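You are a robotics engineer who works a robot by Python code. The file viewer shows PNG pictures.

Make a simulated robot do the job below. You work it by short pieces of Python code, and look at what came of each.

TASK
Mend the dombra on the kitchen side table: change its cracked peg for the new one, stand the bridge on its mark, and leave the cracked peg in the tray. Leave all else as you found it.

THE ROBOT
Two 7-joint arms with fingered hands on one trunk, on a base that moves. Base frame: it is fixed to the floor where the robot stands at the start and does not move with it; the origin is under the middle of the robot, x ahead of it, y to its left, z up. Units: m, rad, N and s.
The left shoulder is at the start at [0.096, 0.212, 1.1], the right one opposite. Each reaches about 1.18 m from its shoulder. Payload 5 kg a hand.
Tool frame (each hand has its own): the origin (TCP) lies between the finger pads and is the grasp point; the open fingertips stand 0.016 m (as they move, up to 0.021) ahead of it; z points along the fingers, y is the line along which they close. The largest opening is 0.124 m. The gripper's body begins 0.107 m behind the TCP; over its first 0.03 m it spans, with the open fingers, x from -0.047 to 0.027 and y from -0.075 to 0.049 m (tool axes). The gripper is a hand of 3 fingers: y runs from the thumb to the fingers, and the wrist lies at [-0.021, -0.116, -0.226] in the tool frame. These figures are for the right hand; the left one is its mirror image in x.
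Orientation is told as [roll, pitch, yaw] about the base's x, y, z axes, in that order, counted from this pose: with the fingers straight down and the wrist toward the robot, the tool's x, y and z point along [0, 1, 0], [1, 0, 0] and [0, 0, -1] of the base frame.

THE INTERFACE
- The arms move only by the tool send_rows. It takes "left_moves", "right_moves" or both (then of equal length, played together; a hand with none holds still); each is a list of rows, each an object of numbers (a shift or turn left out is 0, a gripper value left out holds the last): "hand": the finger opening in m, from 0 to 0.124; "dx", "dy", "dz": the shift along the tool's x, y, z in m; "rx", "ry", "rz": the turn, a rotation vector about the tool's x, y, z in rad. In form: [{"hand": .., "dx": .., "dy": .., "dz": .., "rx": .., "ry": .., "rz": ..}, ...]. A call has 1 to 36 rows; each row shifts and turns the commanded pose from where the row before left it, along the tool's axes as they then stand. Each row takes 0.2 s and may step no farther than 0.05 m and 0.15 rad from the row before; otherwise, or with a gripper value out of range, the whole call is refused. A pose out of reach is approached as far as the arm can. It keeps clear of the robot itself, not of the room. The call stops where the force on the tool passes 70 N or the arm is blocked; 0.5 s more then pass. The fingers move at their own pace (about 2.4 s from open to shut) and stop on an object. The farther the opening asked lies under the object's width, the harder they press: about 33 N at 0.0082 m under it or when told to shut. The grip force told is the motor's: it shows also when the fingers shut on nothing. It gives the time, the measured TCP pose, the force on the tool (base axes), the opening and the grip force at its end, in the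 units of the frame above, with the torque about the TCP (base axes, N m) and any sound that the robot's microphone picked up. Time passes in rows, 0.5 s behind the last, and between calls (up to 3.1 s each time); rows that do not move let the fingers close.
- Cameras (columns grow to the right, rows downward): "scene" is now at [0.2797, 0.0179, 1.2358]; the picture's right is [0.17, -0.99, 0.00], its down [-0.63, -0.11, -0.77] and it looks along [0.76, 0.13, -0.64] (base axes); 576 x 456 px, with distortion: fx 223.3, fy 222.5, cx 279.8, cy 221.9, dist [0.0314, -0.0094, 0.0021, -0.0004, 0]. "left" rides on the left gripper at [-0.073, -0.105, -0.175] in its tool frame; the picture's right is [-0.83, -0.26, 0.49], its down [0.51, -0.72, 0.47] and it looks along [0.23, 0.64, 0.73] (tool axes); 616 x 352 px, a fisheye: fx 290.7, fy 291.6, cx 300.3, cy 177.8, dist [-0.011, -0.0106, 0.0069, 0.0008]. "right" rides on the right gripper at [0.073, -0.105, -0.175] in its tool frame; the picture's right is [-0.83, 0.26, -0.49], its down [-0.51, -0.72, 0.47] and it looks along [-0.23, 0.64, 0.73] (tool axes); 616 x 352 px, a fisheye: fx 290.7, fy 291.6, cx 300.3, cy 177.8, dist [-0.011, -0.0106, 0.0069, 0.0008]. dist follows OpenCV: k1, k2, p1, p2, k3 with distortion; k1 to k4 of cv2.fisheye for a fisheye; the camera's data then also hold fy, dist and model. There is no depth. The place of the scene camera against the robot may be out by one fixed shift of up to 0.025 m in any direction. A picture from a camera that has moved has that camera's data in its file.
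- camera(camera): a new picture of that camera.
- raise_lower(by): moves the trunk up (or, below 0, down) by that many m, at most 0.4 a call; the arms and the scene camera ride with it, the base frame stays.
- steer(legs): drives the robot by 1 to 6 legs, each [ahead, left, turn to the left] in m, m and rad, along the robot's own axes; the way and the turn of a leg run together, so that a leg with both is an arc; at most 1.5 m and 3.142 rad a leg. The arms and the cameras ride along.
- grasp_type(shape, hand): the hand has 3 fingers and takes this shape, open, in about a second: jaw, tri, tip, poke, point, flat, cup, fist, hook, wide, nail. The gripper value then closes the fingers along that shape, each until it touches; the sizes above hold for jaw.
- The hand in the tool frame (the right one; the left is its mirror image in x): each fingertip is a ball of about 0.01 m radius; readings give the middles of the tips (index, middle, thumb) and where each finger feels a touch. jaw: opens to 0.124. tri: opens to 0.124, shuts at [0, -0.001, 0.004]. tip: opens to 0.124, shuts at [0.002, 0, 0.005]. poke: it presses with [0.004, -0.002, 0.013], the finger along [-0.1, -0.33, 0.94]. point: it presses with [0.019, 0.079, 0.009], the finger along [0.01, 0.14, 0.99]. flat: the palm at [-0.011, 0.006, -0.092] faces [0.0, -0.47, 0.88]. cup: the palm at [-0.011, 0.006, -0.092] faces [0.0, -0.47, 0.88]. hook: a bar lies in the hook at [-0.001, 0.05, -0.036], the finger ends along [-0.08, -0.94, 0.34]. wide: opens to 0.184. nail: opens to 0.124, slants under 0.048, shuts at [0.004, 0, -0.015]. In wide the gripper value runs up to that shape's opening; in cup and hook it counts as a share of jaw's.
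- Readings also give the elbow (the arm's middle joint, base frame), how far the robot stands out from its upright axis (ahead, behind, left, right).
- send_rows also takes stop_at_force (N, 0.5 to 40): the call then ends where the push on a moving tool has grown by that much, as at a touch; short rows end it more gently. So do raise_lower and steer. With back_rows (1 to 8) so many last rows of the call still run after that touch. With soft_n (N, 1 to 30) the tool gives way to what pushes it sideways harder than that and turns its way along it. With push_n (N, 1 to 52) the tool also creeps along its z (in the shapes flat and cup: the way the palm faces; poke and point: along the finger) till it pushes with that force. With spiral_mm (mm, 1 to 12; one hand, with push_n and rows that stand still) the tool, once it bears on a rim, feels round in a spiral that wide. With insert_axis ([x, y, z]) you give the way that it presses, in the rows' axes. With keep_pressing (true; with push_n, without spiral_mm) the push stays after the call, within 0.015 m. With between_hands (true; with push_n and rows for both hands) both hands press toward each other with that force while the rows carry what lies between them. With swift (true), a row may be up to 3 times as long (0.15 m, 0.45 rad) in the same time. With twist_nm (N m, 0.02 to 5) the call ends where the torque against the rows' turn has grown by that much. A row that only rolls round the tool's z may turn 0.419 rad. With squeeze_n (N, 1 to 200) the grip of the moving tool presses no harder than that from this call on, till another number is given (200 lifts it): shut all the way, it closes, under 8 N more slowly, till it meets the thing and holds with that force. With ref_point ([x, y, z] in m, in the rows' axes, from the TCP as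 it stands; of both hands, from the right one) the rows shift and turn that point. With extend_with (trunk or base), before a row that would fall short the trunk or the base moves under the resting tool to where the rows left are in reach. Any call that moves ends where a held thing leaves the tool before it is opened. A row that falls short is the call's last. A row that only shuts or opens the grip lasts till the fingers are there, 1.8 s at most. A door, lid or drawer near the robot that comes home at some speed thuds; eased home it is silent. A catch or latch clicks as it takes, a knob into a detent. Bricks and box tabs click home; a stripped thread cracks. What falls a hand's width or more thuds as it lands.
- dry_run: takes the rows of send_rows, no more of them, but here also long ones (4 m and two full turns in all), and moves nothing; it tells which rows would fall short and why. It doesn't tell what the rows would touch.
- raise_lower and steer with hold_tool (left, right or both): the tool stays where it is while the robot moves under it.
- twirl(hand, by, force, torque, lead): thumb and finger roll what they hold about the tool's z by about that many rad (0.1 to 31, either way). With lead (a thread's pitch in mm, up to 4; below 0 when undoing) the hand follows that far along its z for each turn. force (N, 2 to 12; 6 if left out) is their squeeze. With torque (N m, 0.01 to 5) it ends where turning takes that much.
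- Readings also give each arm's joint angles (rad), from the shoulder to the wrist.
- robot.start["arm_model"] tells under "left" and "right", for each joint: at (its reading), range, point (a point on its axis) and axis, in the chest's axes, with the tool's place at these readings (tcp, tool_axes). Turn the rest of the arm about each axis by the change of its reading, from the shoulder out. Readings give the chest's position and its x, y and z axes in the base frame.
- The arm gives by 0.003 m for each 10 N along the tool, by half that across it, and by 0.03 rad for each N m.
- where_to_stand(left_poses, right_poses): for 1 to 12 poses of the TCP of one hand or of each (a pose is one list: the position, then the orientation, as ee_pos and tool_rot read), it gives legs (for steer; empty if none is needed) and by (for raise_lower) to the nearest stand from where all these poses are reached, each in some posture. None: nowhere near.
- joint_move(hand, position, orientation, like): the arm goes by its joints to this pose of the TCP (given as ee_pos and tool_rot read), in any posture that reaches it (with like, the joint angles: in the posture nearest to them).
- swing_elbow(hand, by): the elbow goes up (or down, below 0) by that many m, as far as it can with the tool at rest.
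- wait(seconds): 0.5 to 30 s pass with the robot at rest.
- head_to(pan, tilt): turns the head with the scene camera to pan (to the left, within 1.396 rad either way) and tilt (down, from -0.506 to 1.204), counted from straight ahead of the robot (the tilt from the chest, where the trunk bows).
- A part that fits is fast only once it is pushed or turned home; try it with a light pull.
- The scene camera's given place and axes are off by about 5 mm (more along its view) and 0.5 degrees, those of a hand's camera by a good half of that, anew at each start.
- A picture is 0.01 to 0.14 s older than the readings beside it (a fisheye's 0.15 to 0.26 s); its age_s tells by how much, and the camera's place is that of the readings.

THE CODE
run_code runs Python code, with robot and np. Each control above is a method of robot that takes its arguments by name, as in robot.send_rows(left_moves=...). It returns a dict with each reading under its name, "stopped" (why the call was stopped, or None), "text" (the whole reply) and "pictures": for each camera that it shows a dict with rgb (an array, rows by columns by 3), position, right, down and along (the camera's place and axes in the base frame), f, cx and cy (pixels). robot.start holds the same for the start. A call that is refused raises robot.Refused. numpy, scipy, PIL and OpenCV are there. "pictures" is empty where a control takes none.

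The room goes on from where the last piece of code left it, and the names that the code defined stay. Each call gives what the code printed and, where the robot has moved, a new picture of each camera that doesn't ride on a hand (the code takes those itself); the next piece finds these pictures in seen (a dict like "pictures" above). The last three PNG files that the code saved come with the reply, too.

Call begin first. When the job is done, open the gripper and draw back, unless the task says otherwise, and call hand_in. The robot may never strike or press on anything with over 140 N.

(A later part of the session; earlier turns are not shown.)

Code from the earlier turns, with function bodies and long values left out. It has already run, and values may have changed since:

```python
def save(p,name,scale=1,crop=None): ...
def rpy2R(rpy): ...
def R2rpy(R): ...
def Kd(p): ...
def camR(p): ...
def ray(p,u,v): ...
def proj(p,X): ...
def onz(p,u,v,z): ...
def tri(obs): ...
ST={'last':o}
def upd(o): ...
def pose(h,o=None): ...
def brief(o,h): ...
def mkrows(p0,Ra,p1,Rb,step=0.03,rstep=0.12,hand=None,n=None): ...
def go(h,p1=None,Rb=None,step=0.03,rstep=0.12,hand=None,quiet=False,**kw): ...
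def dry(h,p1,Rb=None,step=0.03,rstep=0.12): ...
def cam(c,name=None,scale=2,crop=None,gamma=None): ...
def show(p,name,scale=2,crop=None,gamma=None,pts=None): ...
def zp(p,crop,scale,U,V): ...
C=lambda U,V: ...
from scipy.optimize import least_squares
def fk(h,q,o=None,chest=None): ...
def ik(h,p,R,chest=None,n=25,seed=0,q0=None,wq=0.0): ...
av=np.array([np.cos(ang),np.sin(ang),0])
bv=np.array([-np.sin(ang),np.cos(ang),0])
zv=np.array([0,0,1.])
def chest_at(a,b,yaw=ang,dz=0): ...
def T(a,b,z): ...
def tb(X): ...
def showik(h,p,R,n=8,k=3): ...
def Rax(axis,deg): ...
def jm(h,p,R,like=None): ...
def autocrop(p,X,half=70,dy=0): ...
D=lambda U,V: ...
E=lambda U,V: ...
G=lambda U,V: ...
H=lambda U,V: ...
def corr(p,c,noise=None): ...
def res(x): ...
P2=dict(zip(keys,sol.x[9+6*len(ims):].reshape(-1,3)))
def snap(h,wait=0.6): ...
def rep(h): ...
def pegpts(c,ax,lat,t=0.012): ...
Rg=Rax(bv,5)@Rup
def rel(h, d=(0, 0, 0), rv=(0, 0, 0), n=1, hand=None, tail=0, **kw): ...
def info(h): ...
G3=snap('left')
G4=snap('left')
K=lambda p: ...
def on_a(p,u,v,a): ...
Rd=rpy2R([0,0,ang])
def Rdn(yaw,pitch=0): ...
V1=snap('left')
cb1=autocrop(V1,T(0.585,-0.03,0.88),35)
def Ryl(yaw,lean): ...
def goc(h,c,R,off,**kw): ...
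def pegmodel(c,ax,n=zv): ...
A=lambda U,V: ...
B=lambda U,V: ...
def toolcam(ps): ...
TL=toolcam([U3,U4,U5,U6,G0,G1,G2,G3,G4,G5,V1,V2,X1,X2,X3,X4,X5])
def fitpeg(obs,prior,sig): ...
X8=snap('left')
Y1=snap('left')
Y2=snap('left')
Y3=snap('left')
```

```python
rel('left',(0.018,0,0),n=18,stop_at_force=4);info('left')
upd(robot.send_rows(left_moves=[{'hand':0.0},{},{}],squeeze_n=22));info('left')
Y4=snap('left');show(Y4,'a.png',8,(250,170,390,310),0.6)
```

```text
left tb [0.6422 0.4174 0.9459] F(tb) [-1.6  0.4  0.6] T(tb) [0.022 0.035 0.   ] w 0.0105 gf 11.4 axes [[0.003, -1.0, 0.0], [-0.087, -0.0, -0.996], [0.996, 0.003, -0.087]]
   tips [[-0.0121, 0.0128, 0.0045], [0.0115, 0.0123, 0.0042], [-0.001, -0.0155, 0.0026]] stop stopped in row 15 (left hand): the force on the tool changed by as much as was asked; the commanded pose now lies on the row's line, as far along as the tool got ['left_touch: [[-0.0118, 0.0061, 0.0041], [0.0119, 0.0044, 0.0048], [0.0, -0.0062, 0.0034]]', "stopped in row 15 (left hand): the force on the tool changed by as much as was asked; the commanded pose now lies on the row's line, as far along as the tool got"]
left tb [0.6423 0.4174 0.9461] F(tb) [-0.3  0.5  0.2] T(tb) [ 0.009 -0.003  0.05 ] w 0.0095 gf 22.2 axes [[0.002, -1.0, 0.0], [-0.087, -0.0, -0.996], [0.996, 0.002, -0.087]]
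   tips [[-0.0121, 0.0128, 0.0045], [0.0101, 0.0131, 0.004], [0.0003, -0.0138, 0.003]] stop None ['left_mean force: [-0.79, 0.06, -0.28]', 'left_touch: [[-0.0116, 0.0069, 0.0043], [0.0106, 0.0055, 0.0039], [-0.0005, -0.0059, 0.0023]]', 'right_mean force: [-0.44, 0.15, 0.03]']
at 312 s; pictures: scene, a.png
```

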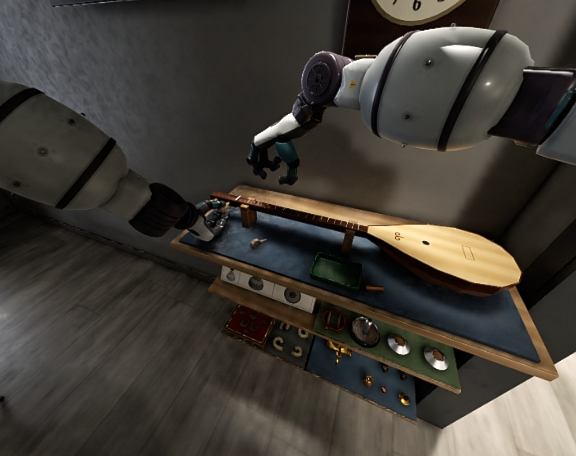

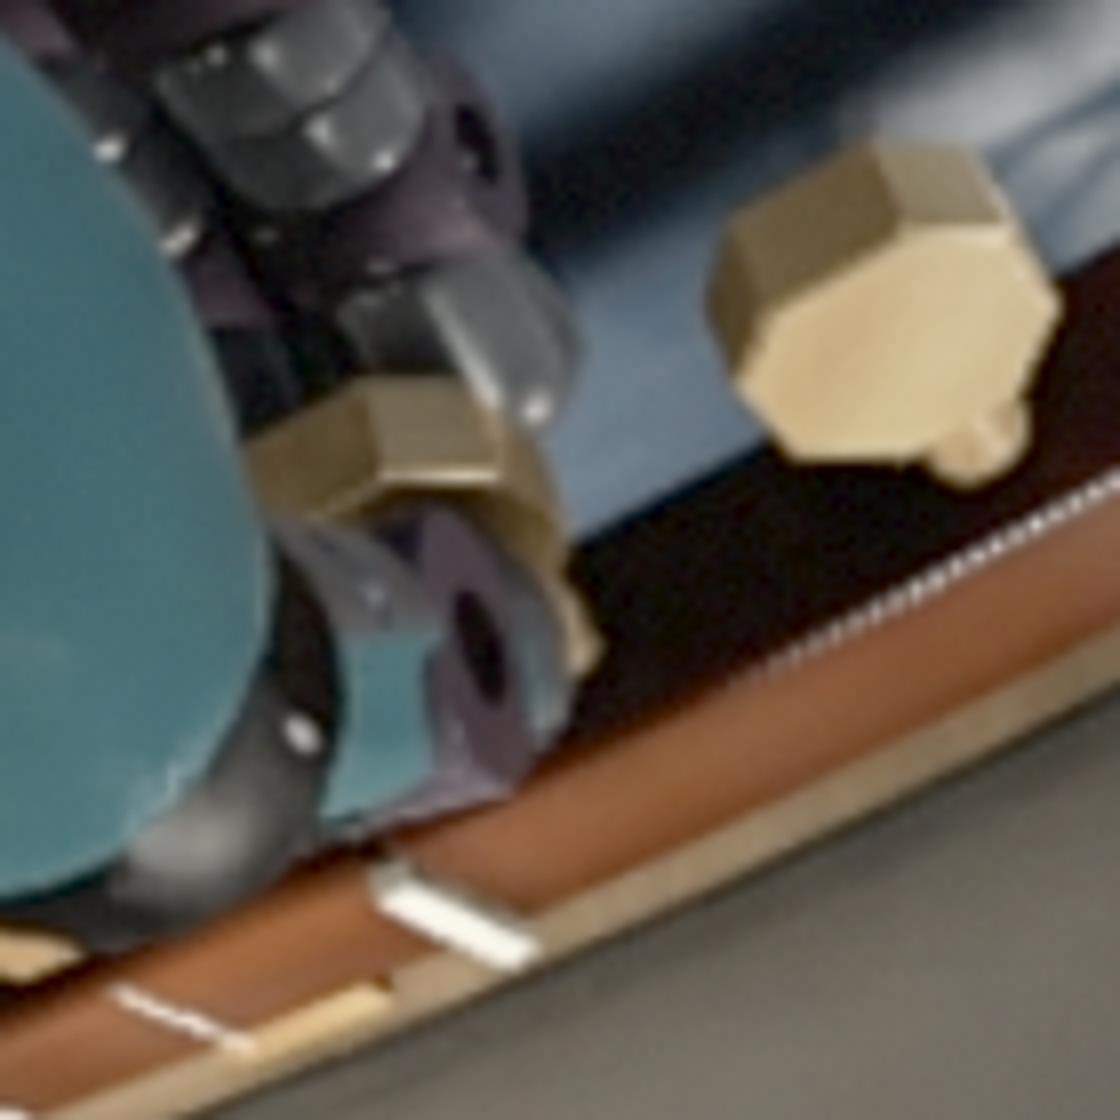

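```python
for i in range(8):
    o=rel('left',(0.002,0,0),n=2,tail=3)
    F_=tb(o.get('left_mean force',o['left_force']));p,R=pose('left')
    extra=[ln for ln in o['text'].split('\n') if 'sound' in ln.lower() or 'click' in ln.lower() or 'heard' in ln.lower()]
    print(i,tb(p),F_.round(1),o['left_width'],o['stopped'],extra,o.get('left_touch'))
    if F_[0]<-14 or o['stopped']: break
Y5=snap('left');info('left');show(Y5,'a.png',8,(250,170,390,310),0.6)
```

```text
0 [0.6424 0.4171 0.9459] [-2.2  1.1  0.1] 0.0093 None [] [[-0.0123, 0.0065, 0.0041], [0.0107, 0.0061, 0.0041], [0.0003, -0.006, 0.0027]]
1 [0.6437 0.4189 0.9463] [-4.2  0.5  0. ] 0.0093 None [] [[-0.0127, 0.0049, 0.0045], [0.0111, 0.0058, 0.0041], [0.0, -0.0063, 0.0032]]
2 [0.6443 0.4175 0.9457] [-6.5  1.6  0.1] 0.0093 None [] [[-0.0128, 0.0064, 0.004], [0.0104, 0.0064, 0.0043], [-0.0006, -0.0061, 0.0029]]
3 [0.6463 0.4184 0.9465] [-8.1  1.4 -0. ] 0.0093 None [] [[-0.0121, 0.0059, 0.0039], [0.0108, 0.0059, 0.0039], [-0.0001, -0.0062, 0.0028]]
4 [0.648  0.4168 0.9461] [-7.4  1.9 -0.5] 0.0093 None [] [[-0.0122, 0.0062, 0.004], [0.011, 0.0061, 0.0037], [-0.0004, -0.0061, 0.0032]]
5 [0.651  0.4177 0.9469] [-6.9  1.7 -0.1] 0.0093 None ['heard: snap'] [[-0.0121, 0.0066, 0.0037], [0.0106, 0.006, 0.0042], [0.0002, -0.0065, 0.0034]]
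6 [0.6516 0.4178 0.9464] [-10.6   1.1  -0.2] 0.0093 None [] [[-0.0124, 0.0061, 0.0042], [0.0109, 0.0058, 0.0046], [0.0007, -0.0054, 0.0032]]
7 [0.6549 0.4196 0.9455] [-7.7  0.7 -0.2] 0.0087 None [] [[-0.0134, 0.005, 0.0037], [0.0126, 0.0065, 0.0043], [-0.0006, -0.0059, 0.003]]
left tb [0.6549 0.4196 0.9455] F(tb) [-7.7  0.  -0.8] T(tb) [-0.     0.032 -0.01 ] w 0.0087 gf 21.3 axes [[0.002, -1.0, -0.0], [-0.088, -0.0, -0.996], [0.996, 0.002, -0.088]]
   tips [[-0.0131, 0.0136, 0.0051], [0.0119, 0.0135, 0.0037], [0.0003, -0.0138, 0.003]] stop None ['left_mean force: [-7.0, -1.93, 0.21]', 'left_touch: [[-0.0122, 0.0059, 0.0038], [0.0117, 0.0065, 0.0043], [0.0002, -0.0059, 0.0029]]', 'right_mean force: [-0.21, 0.25, -0.26]']
at 321 s; pictures: scene, a.png
```

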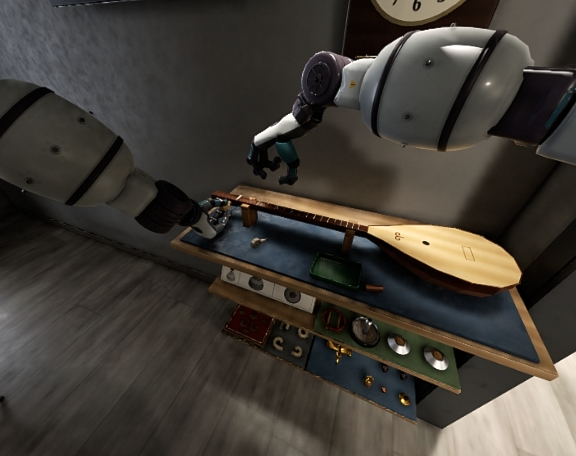

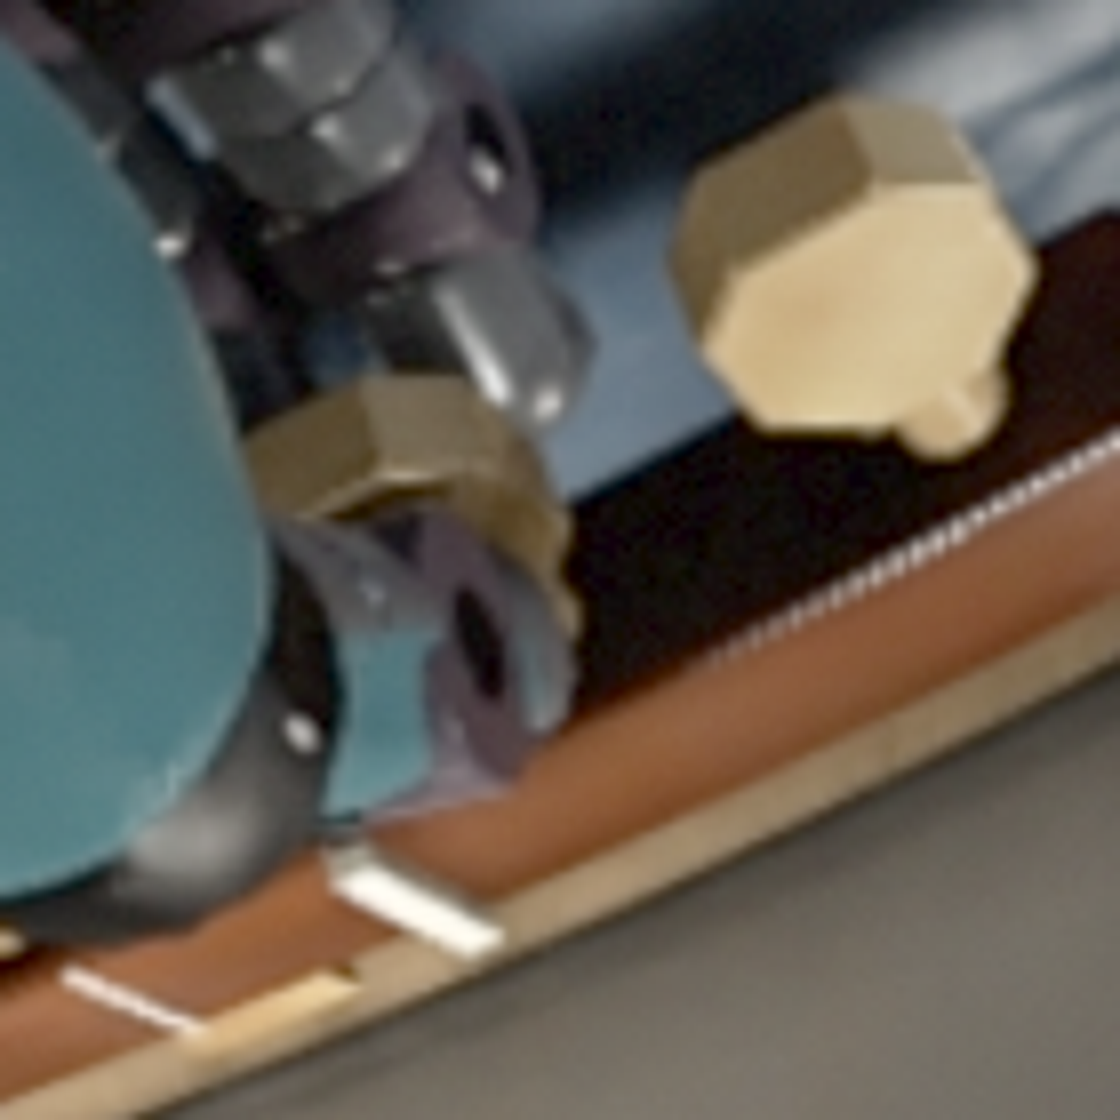

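```python
for i in range(8):
    o=rel('left',(-0.0015,0,0),n=2,tail=3)
    F_=tb(o.get('left_mean force',o['left_force']));p,R=pose('left')
    extra=[ln for ln in o['text'].split('\n') if 'heard' in ln.lower()]
    print(i,tb(p),F_.round(1),o['left_width'],o['stopped'],extra)
    if F_[0]>2.5 or o['stopped']: break
Y6=snap('left');info('left');show(Y6,'a.png',8,(250,170,390,310),0.6)
```

```text
0 [0.6548 0.4195 0.9454] [-5.4  0.6  0. ] 0.0089 None []
1 [0.6546 0.4195 0.9454] [-3.7  1.4  0.4] 0.0088 None []
2 [0.6545 0.4196 0.9454] [-0.8  0.7  0.1] 0.0088 None []
3 [0.6543 0.4173 0.9457] [0.6 0.6 0.2] 0.0087 None []
4 [0.6514 0.4183 0.9461] [ 0.4 -0.3  0.4] 0.0087 None []
5 [0.6509 0.4184 0.946 ] [ 2.2 -0.3 -0. ] 0.0083 None []
6 [0.6515 0.4186 0.9461] [ 4.6 -0.4  0.1] 0.0088 None []
left tb [0.6515 0.4187 0.9461] F(tb) [ 4.4 -1.  -0.3] T(tb) [ 0.013  0.006 -0.04 ] w 0.009 gf 22.4 axes [[0.004, -1.0, -0.0], [-0.086, -0.0, -0.996], [0.996, 0.004, -0.086]]
   tips [[-0.0112, 0.0125, 0.0049], [0.0127, 0.0132, 0.0057], [0.0003, -0.0138, 0.003]] stop None ['left_mean force: [4.71, 1.06, 0.23]', 'left_touch: [[-0.0117, 0.0068, 0.0037], [0.012, 0.0058, 0.0038], [0.0006, -0.0067, 0.0031]]', 'right_mean force: [-0.34, -0.12, 0.02]']
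at 330 s; pictures: scene, a.png
```

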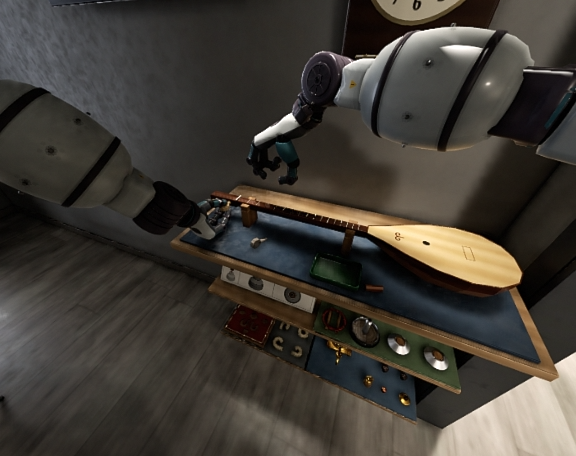

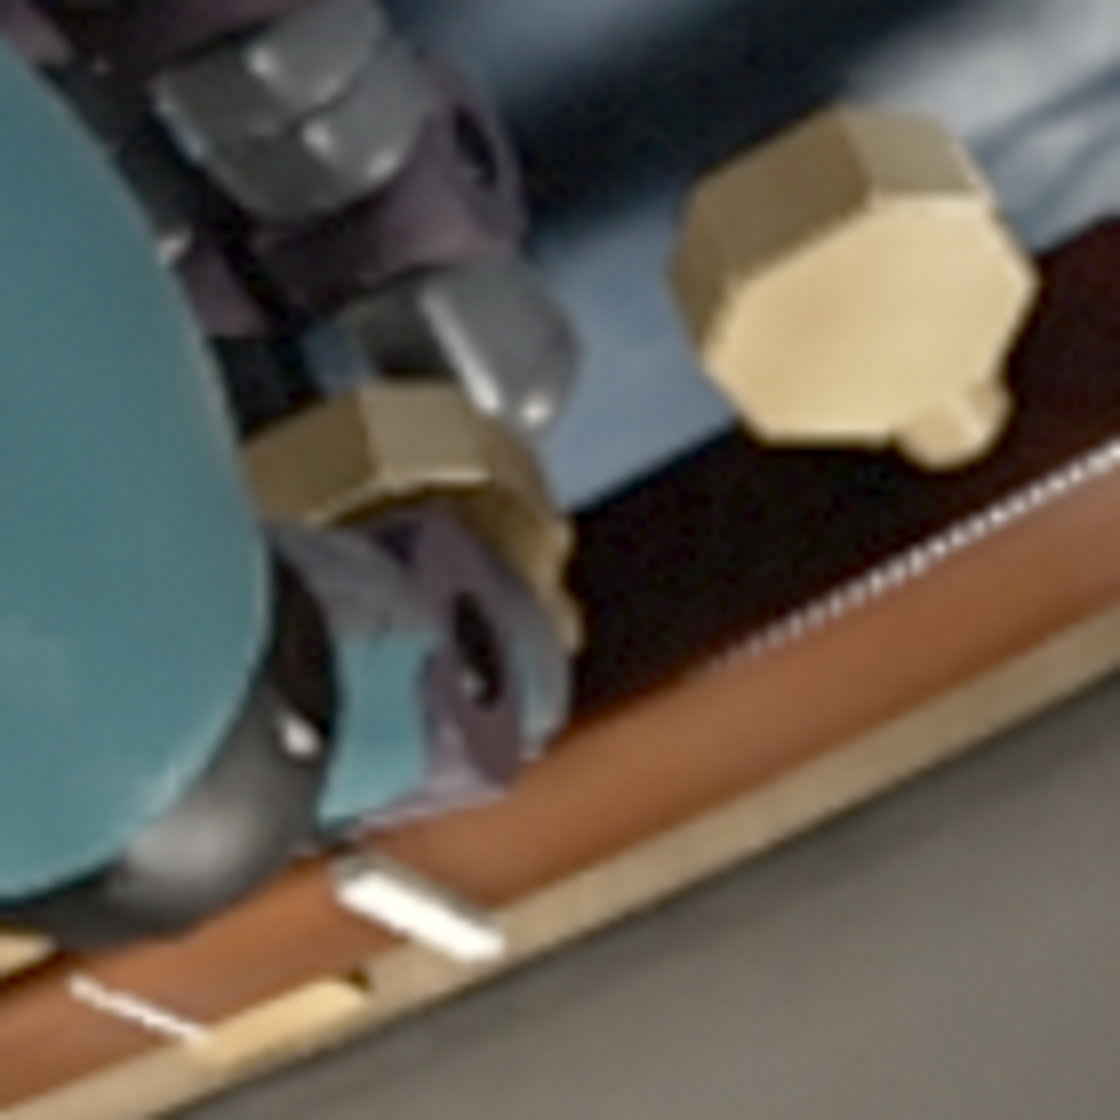

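```python
for i in range(8):
    o=rel('left',(0.002,0,0),n=2,tail=3)
    F_=tb(o.get('left_mean force',o['left_force']));p,R=pose('left')
    print(i,tb(p),F_.round(1),[ln for ln in o['text'].split('\n') if 'heard' in ln.lower()])
    if F_[0]<-4.5 or o['stopped']: break
o=rel('left',(-0.003,0,0),n=2,tail=3);info('left')
upd(robot.send_rows(left_moves=[{'hand':0.026},{},{}]));info('left')
rel('left',(-0.045,0,0),n=9,stop_at_force=3);info('left')
go('left',T(0.60,0.39,1.03),Rg,step=0.015,hand=0.07,quiet=True)
Z1=snap('left');cz=autocrop(Z1,T(0.665,0.425,0.945),70)
show(Z1,'a.png',8,cz,0.6,pts=list(P2.values()))
```

```text
0 [0.6516 0.4185 0.946 ] [2.7 0.6 0.2] []
1 [0.6517 0.418  0.946 ] [-0.3  1.7 -0. ] []
2 [0.6546 0.4173 0.9468] [-1.6  0.6  0.2] []
3 [0.6548 0.4173 0.9472] [-4.5  0.3  0.1] []
4 [0.6553 0.4187 0.9456] [-9.2  0.4 -0.3] []
left tb [0.6551 0.4185 0.9457] F(tb) [-4.4  0.1  0. ] T(tb) [-0.025 -0.013 -0.02 ] w 0.0093 gf 22.0 axes [[0.005, -1.0, 0.0], [-0.088, -0.001, -0.996], [0.996, 0.005, -0.088]]
   tips [[-0.0112, 0.0125, 0.0049], [0.0133, 0.0129, 0.0042], [0.0008, -0.0144, 0.003]] stop None ['left_mean force: [-4.14, -0.64, -0.28]', 'left_touch: [[-0.0121, 0.0063, 0.0042], [0.0126, 0.0062, 0.0042], [0.0011, -0.006, 0.0033]]', 'right_mean force: [0.13, -0.35, 0.17]']
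left tb [0.6552 0.4168 0.9464] F(tb) [-0.4  0.3  0.3] T(tb) [ 0.009 -0.003  0.01 ] w 0.0274 gf 0.1 axes [[0.004, -1.0, 0.0], [-0.088, -0.0, -0.996], [0.996, 0.004, -0.088]]
   tips [[-0.0135, 0.0231, 0.0053], [0.0129, 0.0235, 0.0048], [-0.0002, -0.023, 0.0029]] stop None ['left_mean force: [-1.09, -0.23, -0.18]', 'right_mean force: [-0.19, -0.14, -0.03]']
left tb [0.61   0.4173 0.946 ] F(tb) [-0.9  0.2  0.2] T(tb) [-0.016 -0.016  0.01 ] w 0.0274 gf 0.0 axes [[0.006, -1.0, 0.0], [-0.088, -0.001, -0.996], [0.996, 0.006, -0.088]]
   tips [[-0.0135, 0.0231, 0.0053], [0.0129, 0.0235, 0.0048], [-0.0002, -0.023, 0.0029]] stop None []
at 342 s; pictures: scene, a.png
```

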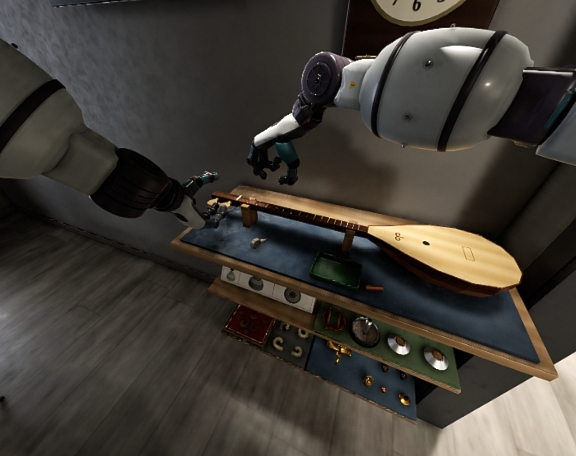

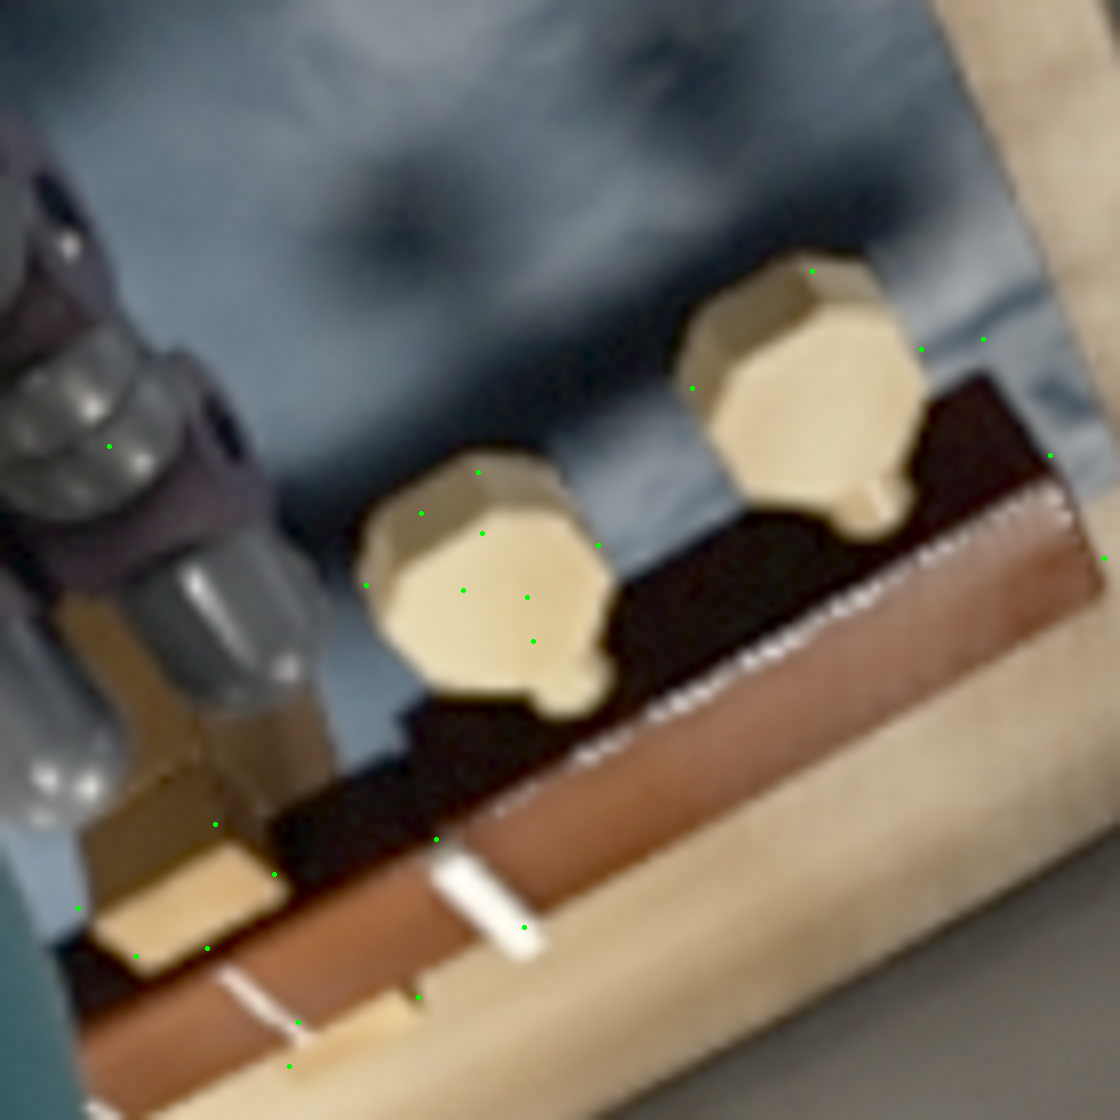

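```python
dry('right',T(0.55,-0.30,1.10),Rdn(20))
go('right',T(0.62,0.0,1.10),Rdn(50),quiet=True);go('right',T(0.52,-0.36,1.10),Rdn(0),quiet=True);info('right');print(ST['last']['right_joint angles'],tb(ST['last']['right_elbow']))
go('left',T(0.58,0.42,1.11),Rg,quiet=True)
jm('left',T(0.62,0.50,1.10),Rd,like=[1.34,1.03,-0.024,1.908,1.072,-1.794,0.307])
go('left',T(0.70,0.54,1.03),Rdn(0,-15),quiet=True);info('left')
Z2=snap('left');cz=autocrop(Z2,T(0.665,0.425,0.945),70)
show(Z2,'a.png',8,cz,0.7,pts=list(P2.values()));show(Z2,'b.png',2,None,0.7)
```

```text
right hand would fall short: row 8, 9, 10, 11, 12, 13, 14, 15, 16, 17, 18, 19 (row 8: joint 1, 7 at its end (1 is at the shoulder); short by 0.008 m and 0.017 rad; another posture of the arm reaches the last pose; with extend_with the robot looks for a place from which the rows are in reach)
right fingertips at the last pose, as now bent (base frame): [[0.636, -0.091, 1.115], [0.622, -0.125, 1.156], [0.592, -0.128, 1.116]]
right tb [0.6281 0.0278 1.0925] F(tb) [-0.1 -0.4 -0.3] T(tb) [ 0.006 -0.013 -0.02 ] w 0.0369 gf 0.1 axes [[-0.816, 0.578, 0.019], [0.578, 0.816, -0.003], [-0.017, 0.009, -1.0]]
   tips [[0.0041, 0.0286, -0.0156], [-0.0128, -0.0038, -0.0565], [0.0029, -0.0288, -0.0156]] stop None ['right hand out of reach, approached as far as the arm can: row 1 (row 1: joint 1, 7 at its end (1 is at the shoulder); short by 0.021 m and 0.052 rad)']
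[2.962, 0.396, -2.436, 1.859, -0.717, 0.414, 3.0] [ 0.3146 -0.376   1.5165]
left pos [0.4323, 0.6687, 1.0991] rot [0.003, 0.003, 0.319] F [0.0, -0.3, 0.1] T [0.0, 0.0, 0.01] w 0.0671 gf 0.0 stop None []
[1.422, 1.283, -0.447, 1.868, 1.241, -1.477, 0.412] [0.1406 0.6695 1.1171]
left tb [0.7014 0.5423 1.0299] F(tb) [-0.3 -0.1  0.1] T(tb) [ 0.019  0.025 -0.01 ] w 0.0671 gf 0.1 axes [[0.002, 1.0, -0.003], [0.965, -0.002, -0.264], [-0.264, -0.002, -0.965]]
   tips [[-0.0129, 0.0438, 0.0053], [0.0122, 0.0442, 0.0052], [-0.0009, -0.0455, 0.0035]] stop None []
at 352 s; pictures: scene, a.png, b.png
```

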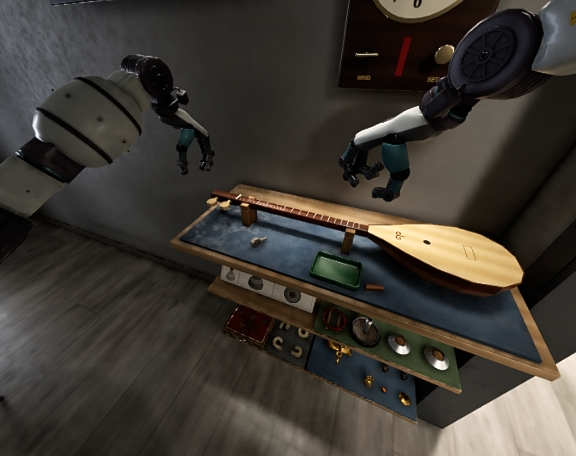

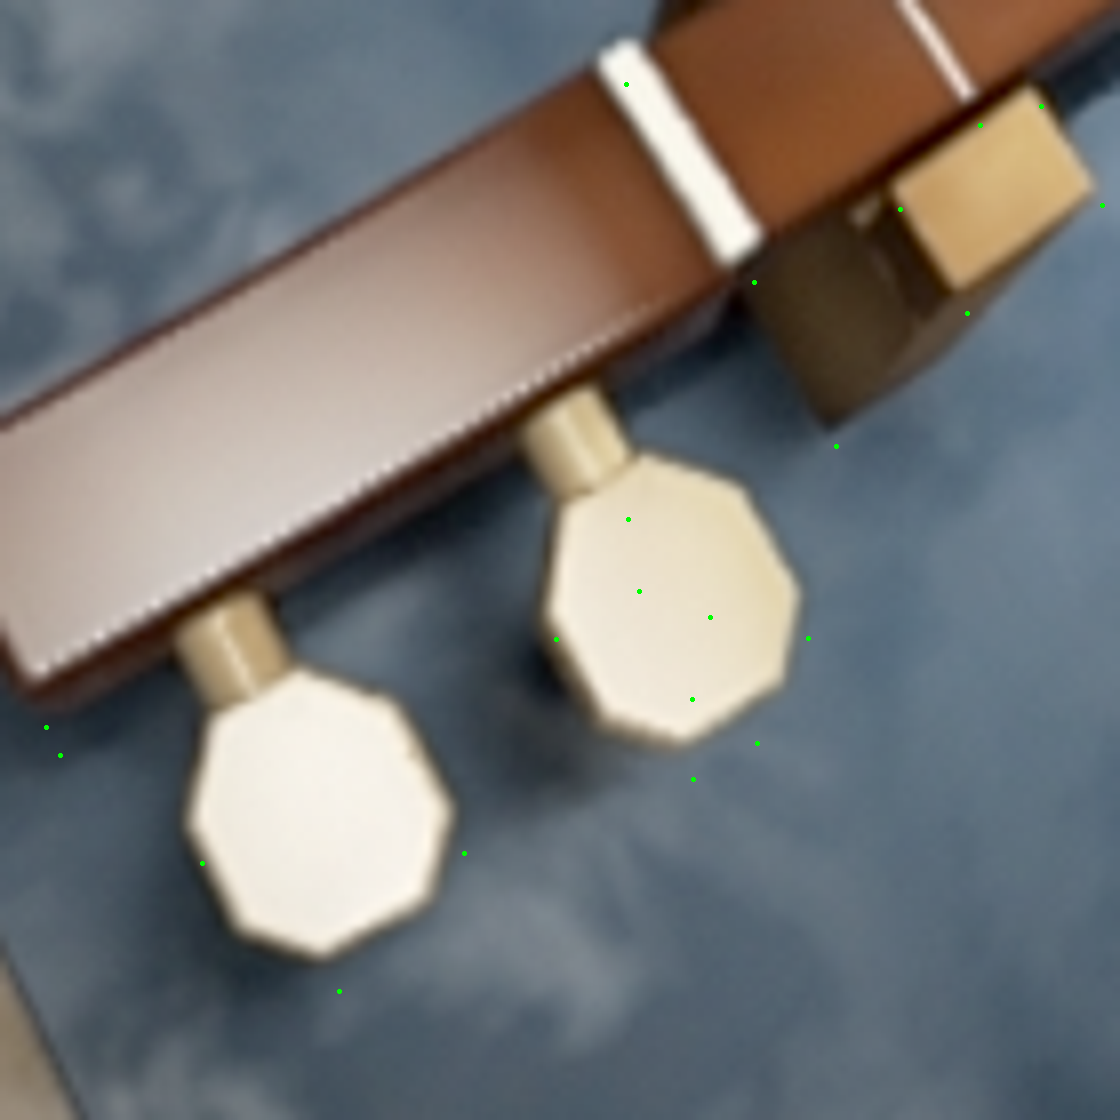

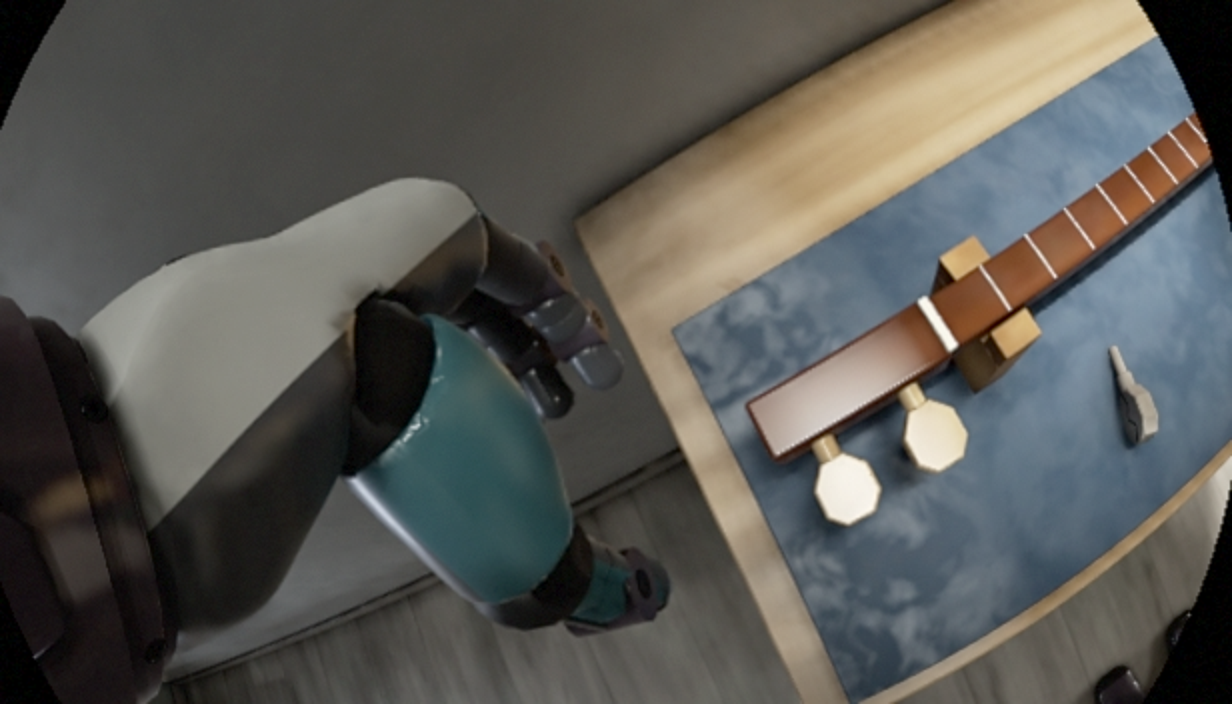

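```python
showik('right',T(0.52,-0.30,1.12),Rd,n=5)
jm('right',T(0.52,-0.30,1.12),Rd,like=[1.915,1.0,-0.9,2.2,1.058,-1.7,1.0])
upd(robot.head_to(pan=0.05,tilt=0.75))
go('left',T(0.60,0.35,1.06),Rdn(0),hand=0.02,quiet=True)
for R,p in ((Rdn(-45,25),T(0.57,0.06,0.93)),(Rdn(-55,35),T(0.58,0.05,0.95))):
    c=p+R@TL['position'];print('cam',tb(c),proj(TL,R.T@(T(0.575,-0.048,0.878)-p)));showik('left',p,R,n=4,k=2)
```

```text
[ 0.18  1.98  0.6   2.29 -1.7   1.09 -2.09] elbow [ 0.1  -0.64  1.38] wrist [ 0.4  -0.32  1.35]
   [ 0.11  1.95  0.68  2.29  1.43 -1.14  1.05] elbow [ 0.11 -0.65  1.36] wrist [ 0.4  -0.32  1.35]
right pos [0.5878, -0.122, 1.1193] rot [-0.001, -0.001, 0.318] F [-0.4, -0.3, 0.6] T [0.0, 0.03, 0.01] w 0.0366 gf 0.0 stop None []
[1.794, 1.232, -0.801, 2.292, 1.258, -1.634, 0.932] [ 0.1818 -0.6552  1.1567]
cam [0.4004 0.1287 1.0417] [[384.9589 183.3725]]
   [ 1.47  1.03 -1.11  2.27  0.76 -0.71  0.57] elbow [0.23 0.6  1.04] wrist [0.44 0.22 1.09]
   [-0.64  2.2   0.83  2.27  0.08 -0.43  1.62] elbow [0.29 0.58 1.29] wrist [0.44 0.22 1.09]
cam [0.4152 0.1609 1.0307] [[391.4484 219.7969]]
   [ 1.37  1.04 -1.    2.19  1.07 -0.45  0.17] elbow [0.22 0.61 1.02] wrist [0.47 0.25 1.07]
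   [-0.77  2.12  0.95  2.19 -0.5  -0.2   2.02] elbow [0.27 0.6  1.24] wrist [0.47 0.25 1.07]
at 361 s; pictures: scene
```

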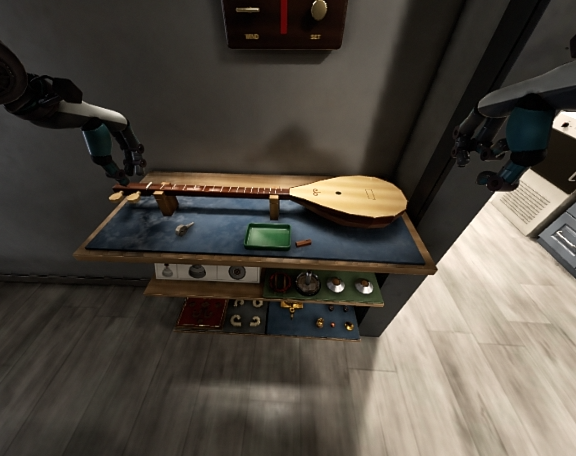

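```python
Re=Rdn(-65,22)
go('left',T(0.585,0.10,0.99),Re,quiet=True)
go('left',T(0.592,0.035,0.93),Re,step=0.015,stop_at_force=3,quiet=True);info('left')
B1=snap('left');cb=T(0.575,-0.048,0.878);cB1=autocrop(B1,cb,30);print(cB1,tb(B1['position']))
show(B1,'a.png',16,cB1,0.5)
Rs=Rdn(25,45)
print(tb(T(0.54,0.04,0.94)+Rs@TL['position']),proj(TL,Rs.T@(cb-T(0.54,0.04,0.94))))
go('left',T(0.56,0.07,0.99),Re,quiet=True)
dry('left',T(0.55,0.04,0.96),Rs)
```

```text
left tb [0.5927 0.0378 0.9302] F(tb) [-0.5  1.1  0.5] T(tb) [-0.003  0.022  0.03 ] w 0.0198 gf 0.1 axes [[0.908, 0.419, -0.002], [0.389, -0.841, 0.375], [0.156, -0.341, -0.927]]
   tips [[-0.0117, 0.0208, 0.0048], [0.0133, 0.0196, 0.005], [-0.0002, -0.0202, 0.0025]] stop None []
(335, 163, 395, 223) [0.4593 0.1542 1.0481]
[ 0.392  -0.1077  0.9873] [[450.6254 241.8604]]
every row is in reach
left fingertips at the last pose, as now bent (base frame): [[0.53, 0.214, 0.972], [0.513, 0.232, 0.972], [0.499, 0.202, 0.945]]
at 369 s; pictures: scene, a.png
```

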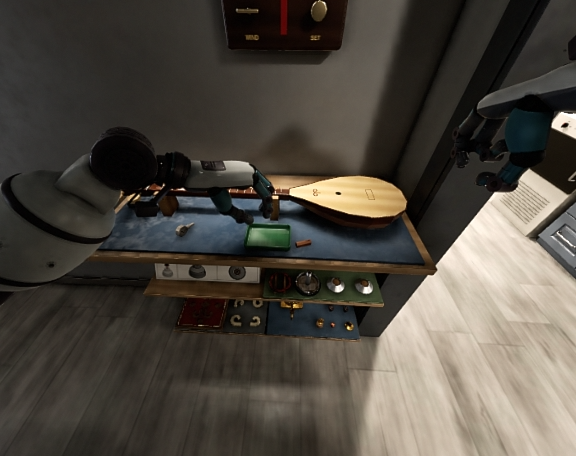

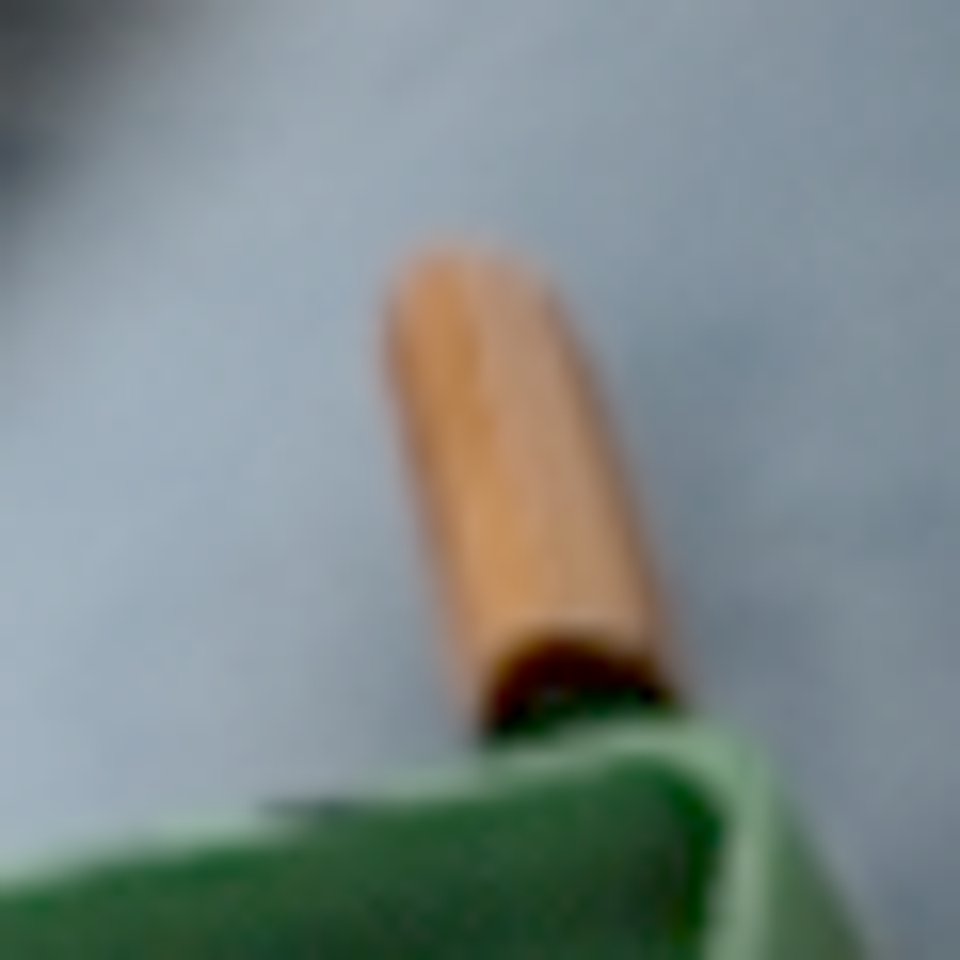

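```python
go('left',T(0.555,0.05,0.98),Rs,quiet=True)
go('left',T(0.56,0.04,0.935),Rs,step=0.01,stop_at_force=3,quiet=True);info('left');print(ST['last']['left_joint angles'],tb(ST['last']['left_elbow']))
B2=snap('left');cB2=autocrop(B2,cb,36);print(cB2,tb(B2['position']))
show(B2,'a.png',14,cB2,0.5)
go('left',T(0.56,0.05,0.99),Rs,quiet=True)
go('left',T(0.59,0.05,0.99),Rdn(0,-15),quiet=True)
go('left',T(0.595,0.045,0.925),Rdn(-10,-20),step=0.01,stop_at_force=3,quiet=True);info('left')
B3=snap('left');cB3=autocrop(B3,cb,36);print(cB3,tb(B3['position']))
show(B3,'b.png',14,cB3,0.6)
```

```text
left tb [0.5599 0.0405 0.9335] F(tb) [-0.1 -0.3 -1. ] T(tb) [-0.022 -0.003 -0.04 ] w 0.0198 gf 0.1 axes [[-0.423, 0.906, 0.0], [0.645, 0.301, 0.703], [0.637, 0.297, -0.712]]
   tips [[-0.0117, 0.0208, 0.0048], [0.0133, 0.0196, 0.005], [-0.0002, -0.0202, 0.0025]] stop None []
[0.867, 0.206, -0.876, 2.269, -0.974, -1.696, 0.881] [0.1814 0.2814 0.7512]
(410, 214, 482, 286) [ 0.4118 -0.1066  0.982 ]
left tb [0.5849 0.0509 0.9858] F(tb) [ 0.2 -0.4  0.3] T(tb) [0.013 0.006 0.   ] w 0.0198 gf 0.0 axes [[-0.114, 0.992, 0.047], [0.993, 0.113, 0.023], [0.017, 0.049, -0.999]]
   tips [[-0.0117, 0.0208, 0.0048], [0.0133, 0.0196, 0.005], [-0.0002, -0.0202, 0.0025]] stop None ['left hand out of reach, approached as far as the arm can: row 1 (row 1: joint 2, 6 at its end (1 is at the shoulder); short by 0.006 m and 0.052 rad)']
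(413, 196, 485, 268) [ 0.4837 -0.0377  1.1515]
at 380 s; pictures: scene, a.png, b.png
```

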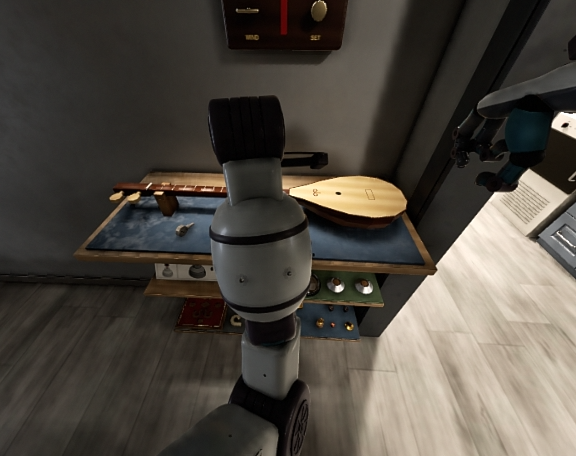

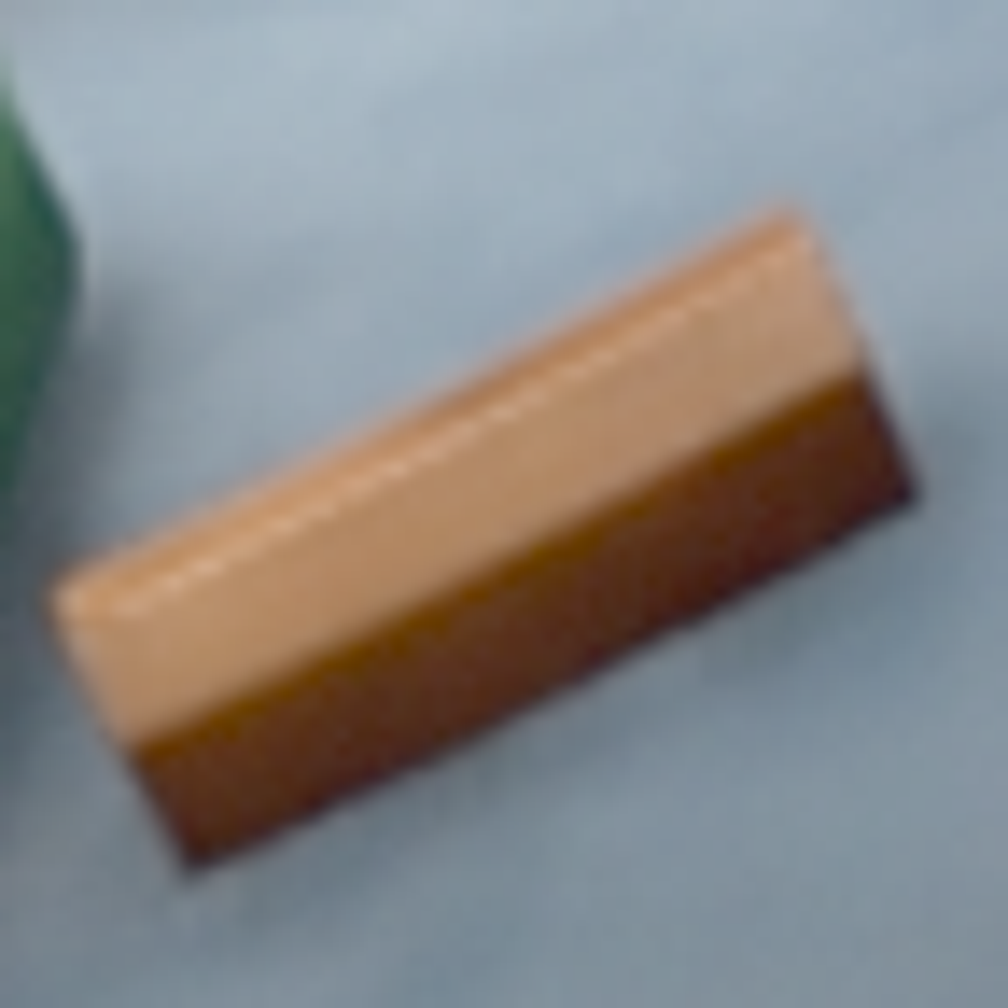

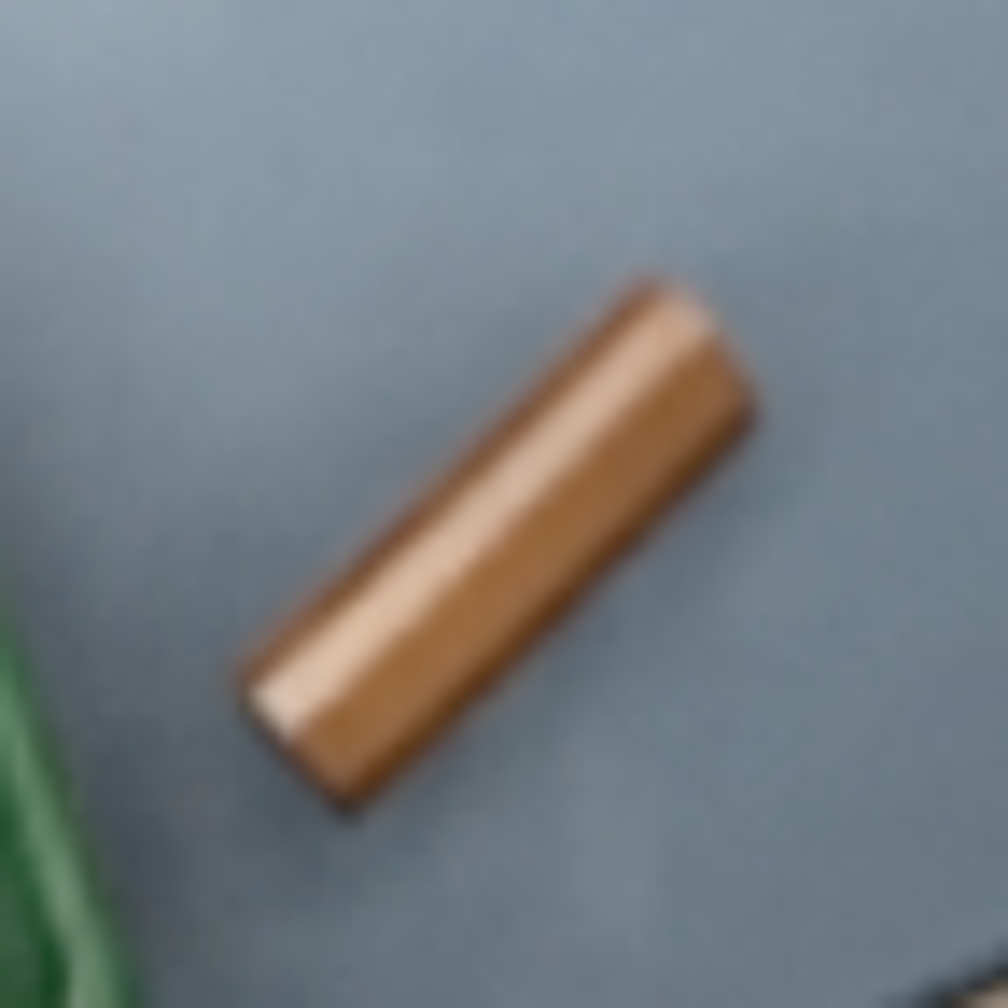

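```python
print(ST['last']['left_joint angles'],tb(ST['last']['left_elbow']))
def bpts(x):
    a,b,yaw,L,W,h1,h2,wt,z0=x;u=np.cos(yaw)*av+np.sin(yaw)*bv;n=np.cross(u,zv) # u: left end -> right end; n: toward the robot
    c=T(a,b,z0);d={}
    for e,s in (('l',-1),('r',1)):
        for f,t in (('n',1),('f',-1)):
            d[f+'b'+e]=c+s*L/2*u+t*W/2*n;d[f+'s'+e]=c+s*L/2*u+t*W/2*n+h1*zv;d[f+'t'+e]=c+s*L/2*u+t*wt/2*n+h2*zv
    return d
obsB=[(B2,cB2,14,dict(nbl=(188,878),nbr=(920,495),nsl=(128,752),nsr=(862,362),ntl=(72,632),ntr=(812,240),ftl=(50,595),ftr=(790,200))),
(B3,cB3,14,dict(nbl=(350,820),nbr=(762,412),ntl=(288,738),ntr=(712,325),ftl=(248,697),ftr=(672,282),fsl=(232,675),fsr=(650,268))),
(V1,cb1,14,dict(fbl=(660,685),nbl=(808,682),fsl=(625,615),nsr=(900,150))),
(B1,cB1,16,dict(ftl=(535,640),ntl=(595,628),fsr=(385,310)))]
def fB(x):
    d=bpts(x[:9]);r=[]
    for i,(p,c,s,ob) in enumerate(obsB):
        for k,(U,V) in ob.items(): r+=list((proj(p,d[k]+x[9+3*i:12+3*i])[0]-zp(p,c,s,U,V)[1:])/0.6)
    return np.r_[r,x[9:]/0.001,(x[8]-0.872)/0.0007]
sB=least_squares(fB,np.r_[0.575,-0.048,np.radians(-70),0.042,0.012,0.007,0.012,0.004,0.872,np.zeros(12)],x_scale=0.001);XB=sB.x[:9]
print(XB,np.degrees(XB[2]),np.abs(sB.fun).max(),sB.x[9:])
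rel('left',(0,0.03,0.05),n=5);info('left');print(ST['last']['left_joint angles'],tb(ST['last']['left_elbow']))
```

```text
[1.035, -0.408, -0.155, 2.18, -0.592, -2.011, -0.119] [0.2418 0.0148 0.8266]
[ 0.5729 -0.0468 -1.2391  0.0396  0.0113  0.0083  0.0129  0.004   0.8721] -70.99430452484019 2.63343063125087 [ 0.0004  0.0001  0.0004  0.0004  0.0006  0.0005  0.0004 -0.0001 -0.0005
 -0.0012 -0.0006 -0.0001]
left tb [0.5863 0.055  0.9904] F(tb) [0.2 0.5 0.4] T(tb) [-0.003  0.022  0.   ] w 0.0198 gf 0.1 axes [[-0.105, 0.993, 0.046], [0.994, 0.103, 0.032], [0.027, 0.049, -0.998]]
   tips [[-0.0117, 0.0208, 0.0048], [0.0133, 0.0196, 0.005], [-0.0002, -0.0202, 0.0025]] stop None ['left hand out of reach, approached as far as the arm can: row 1 (row 1: joint 2, 6 at its end (1 is at the shoulder); short by 0.007 m and 0.0 rad)']
[1.042, -0.407, -0.15, 2.185, -0.588, -2.012, -0.124] [0.2447 0.0184 0.8316]
at 380 s; pictures: scene
```

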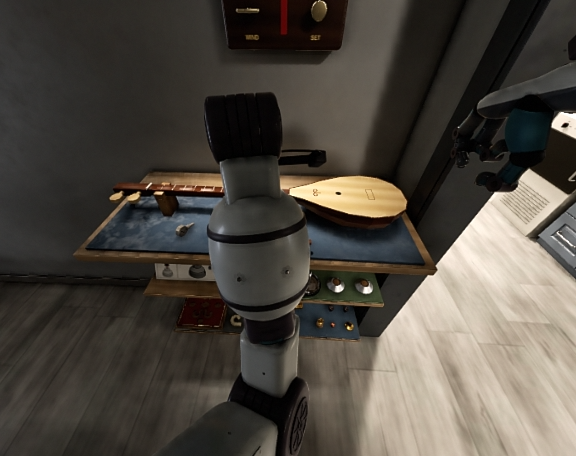

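```python
dry('left',T(0.59,0.16,1.06),Rdn(0,30))
go('left',T(0.59,0.16,1.06),Rdn(0,30),quiet=True);info('left');print(ST['last']['left_joint angles'],tb(ST['last']['left_elbow']))
jm('left',T(0.59,0.20,1.07),Rdn(-20,0),like=[1.8,0.8,-1.2,2.1,1.0,-1.5,0.7])
```

```text
every row is in reach
left fingertips at the last pose, as now bent (base frame): [[0.531, 0.331, 1.065], [0.523, 0.354, 1.066], [0.493, 0.33, 1.047]]
left tb [0.5868 0.1604 1.0604] F(tb) [ 0.8  0.6 -0.1] T(tb) [-0.013  0.025 -0.01 ] w 0.0198 gf 0.1 axes [[-0.006, 1.0, 0.003], [0.869, 0.003, 0.495], [0.495, 0.006, -0.869]]
   tips [[-0.0117, 0.0208, 0.0048], [0.0133, 0.0196, 0.005], [-0.0002, -0.0202, 0.0025]] stop None []
[0.998, 0.143, -0.161, 2.461, -0.003, -1.752, 0.213] [0.2489 0.2766 0.7867]
left pos [0.4971, 0.375, 1.0712] rot [-0.002, -0.001, -0.029] F [-0.6, 0.3, 0.8] T [-0.01, -0.01, -0.01] w 0.0198 gf 0.2 stop None []
[1.812, 1.037, -0.969, 2.155, 1.216, -1.443, 0.686] [0.2668 0.609  1.1311]
at 385 s; pictures: scene
```

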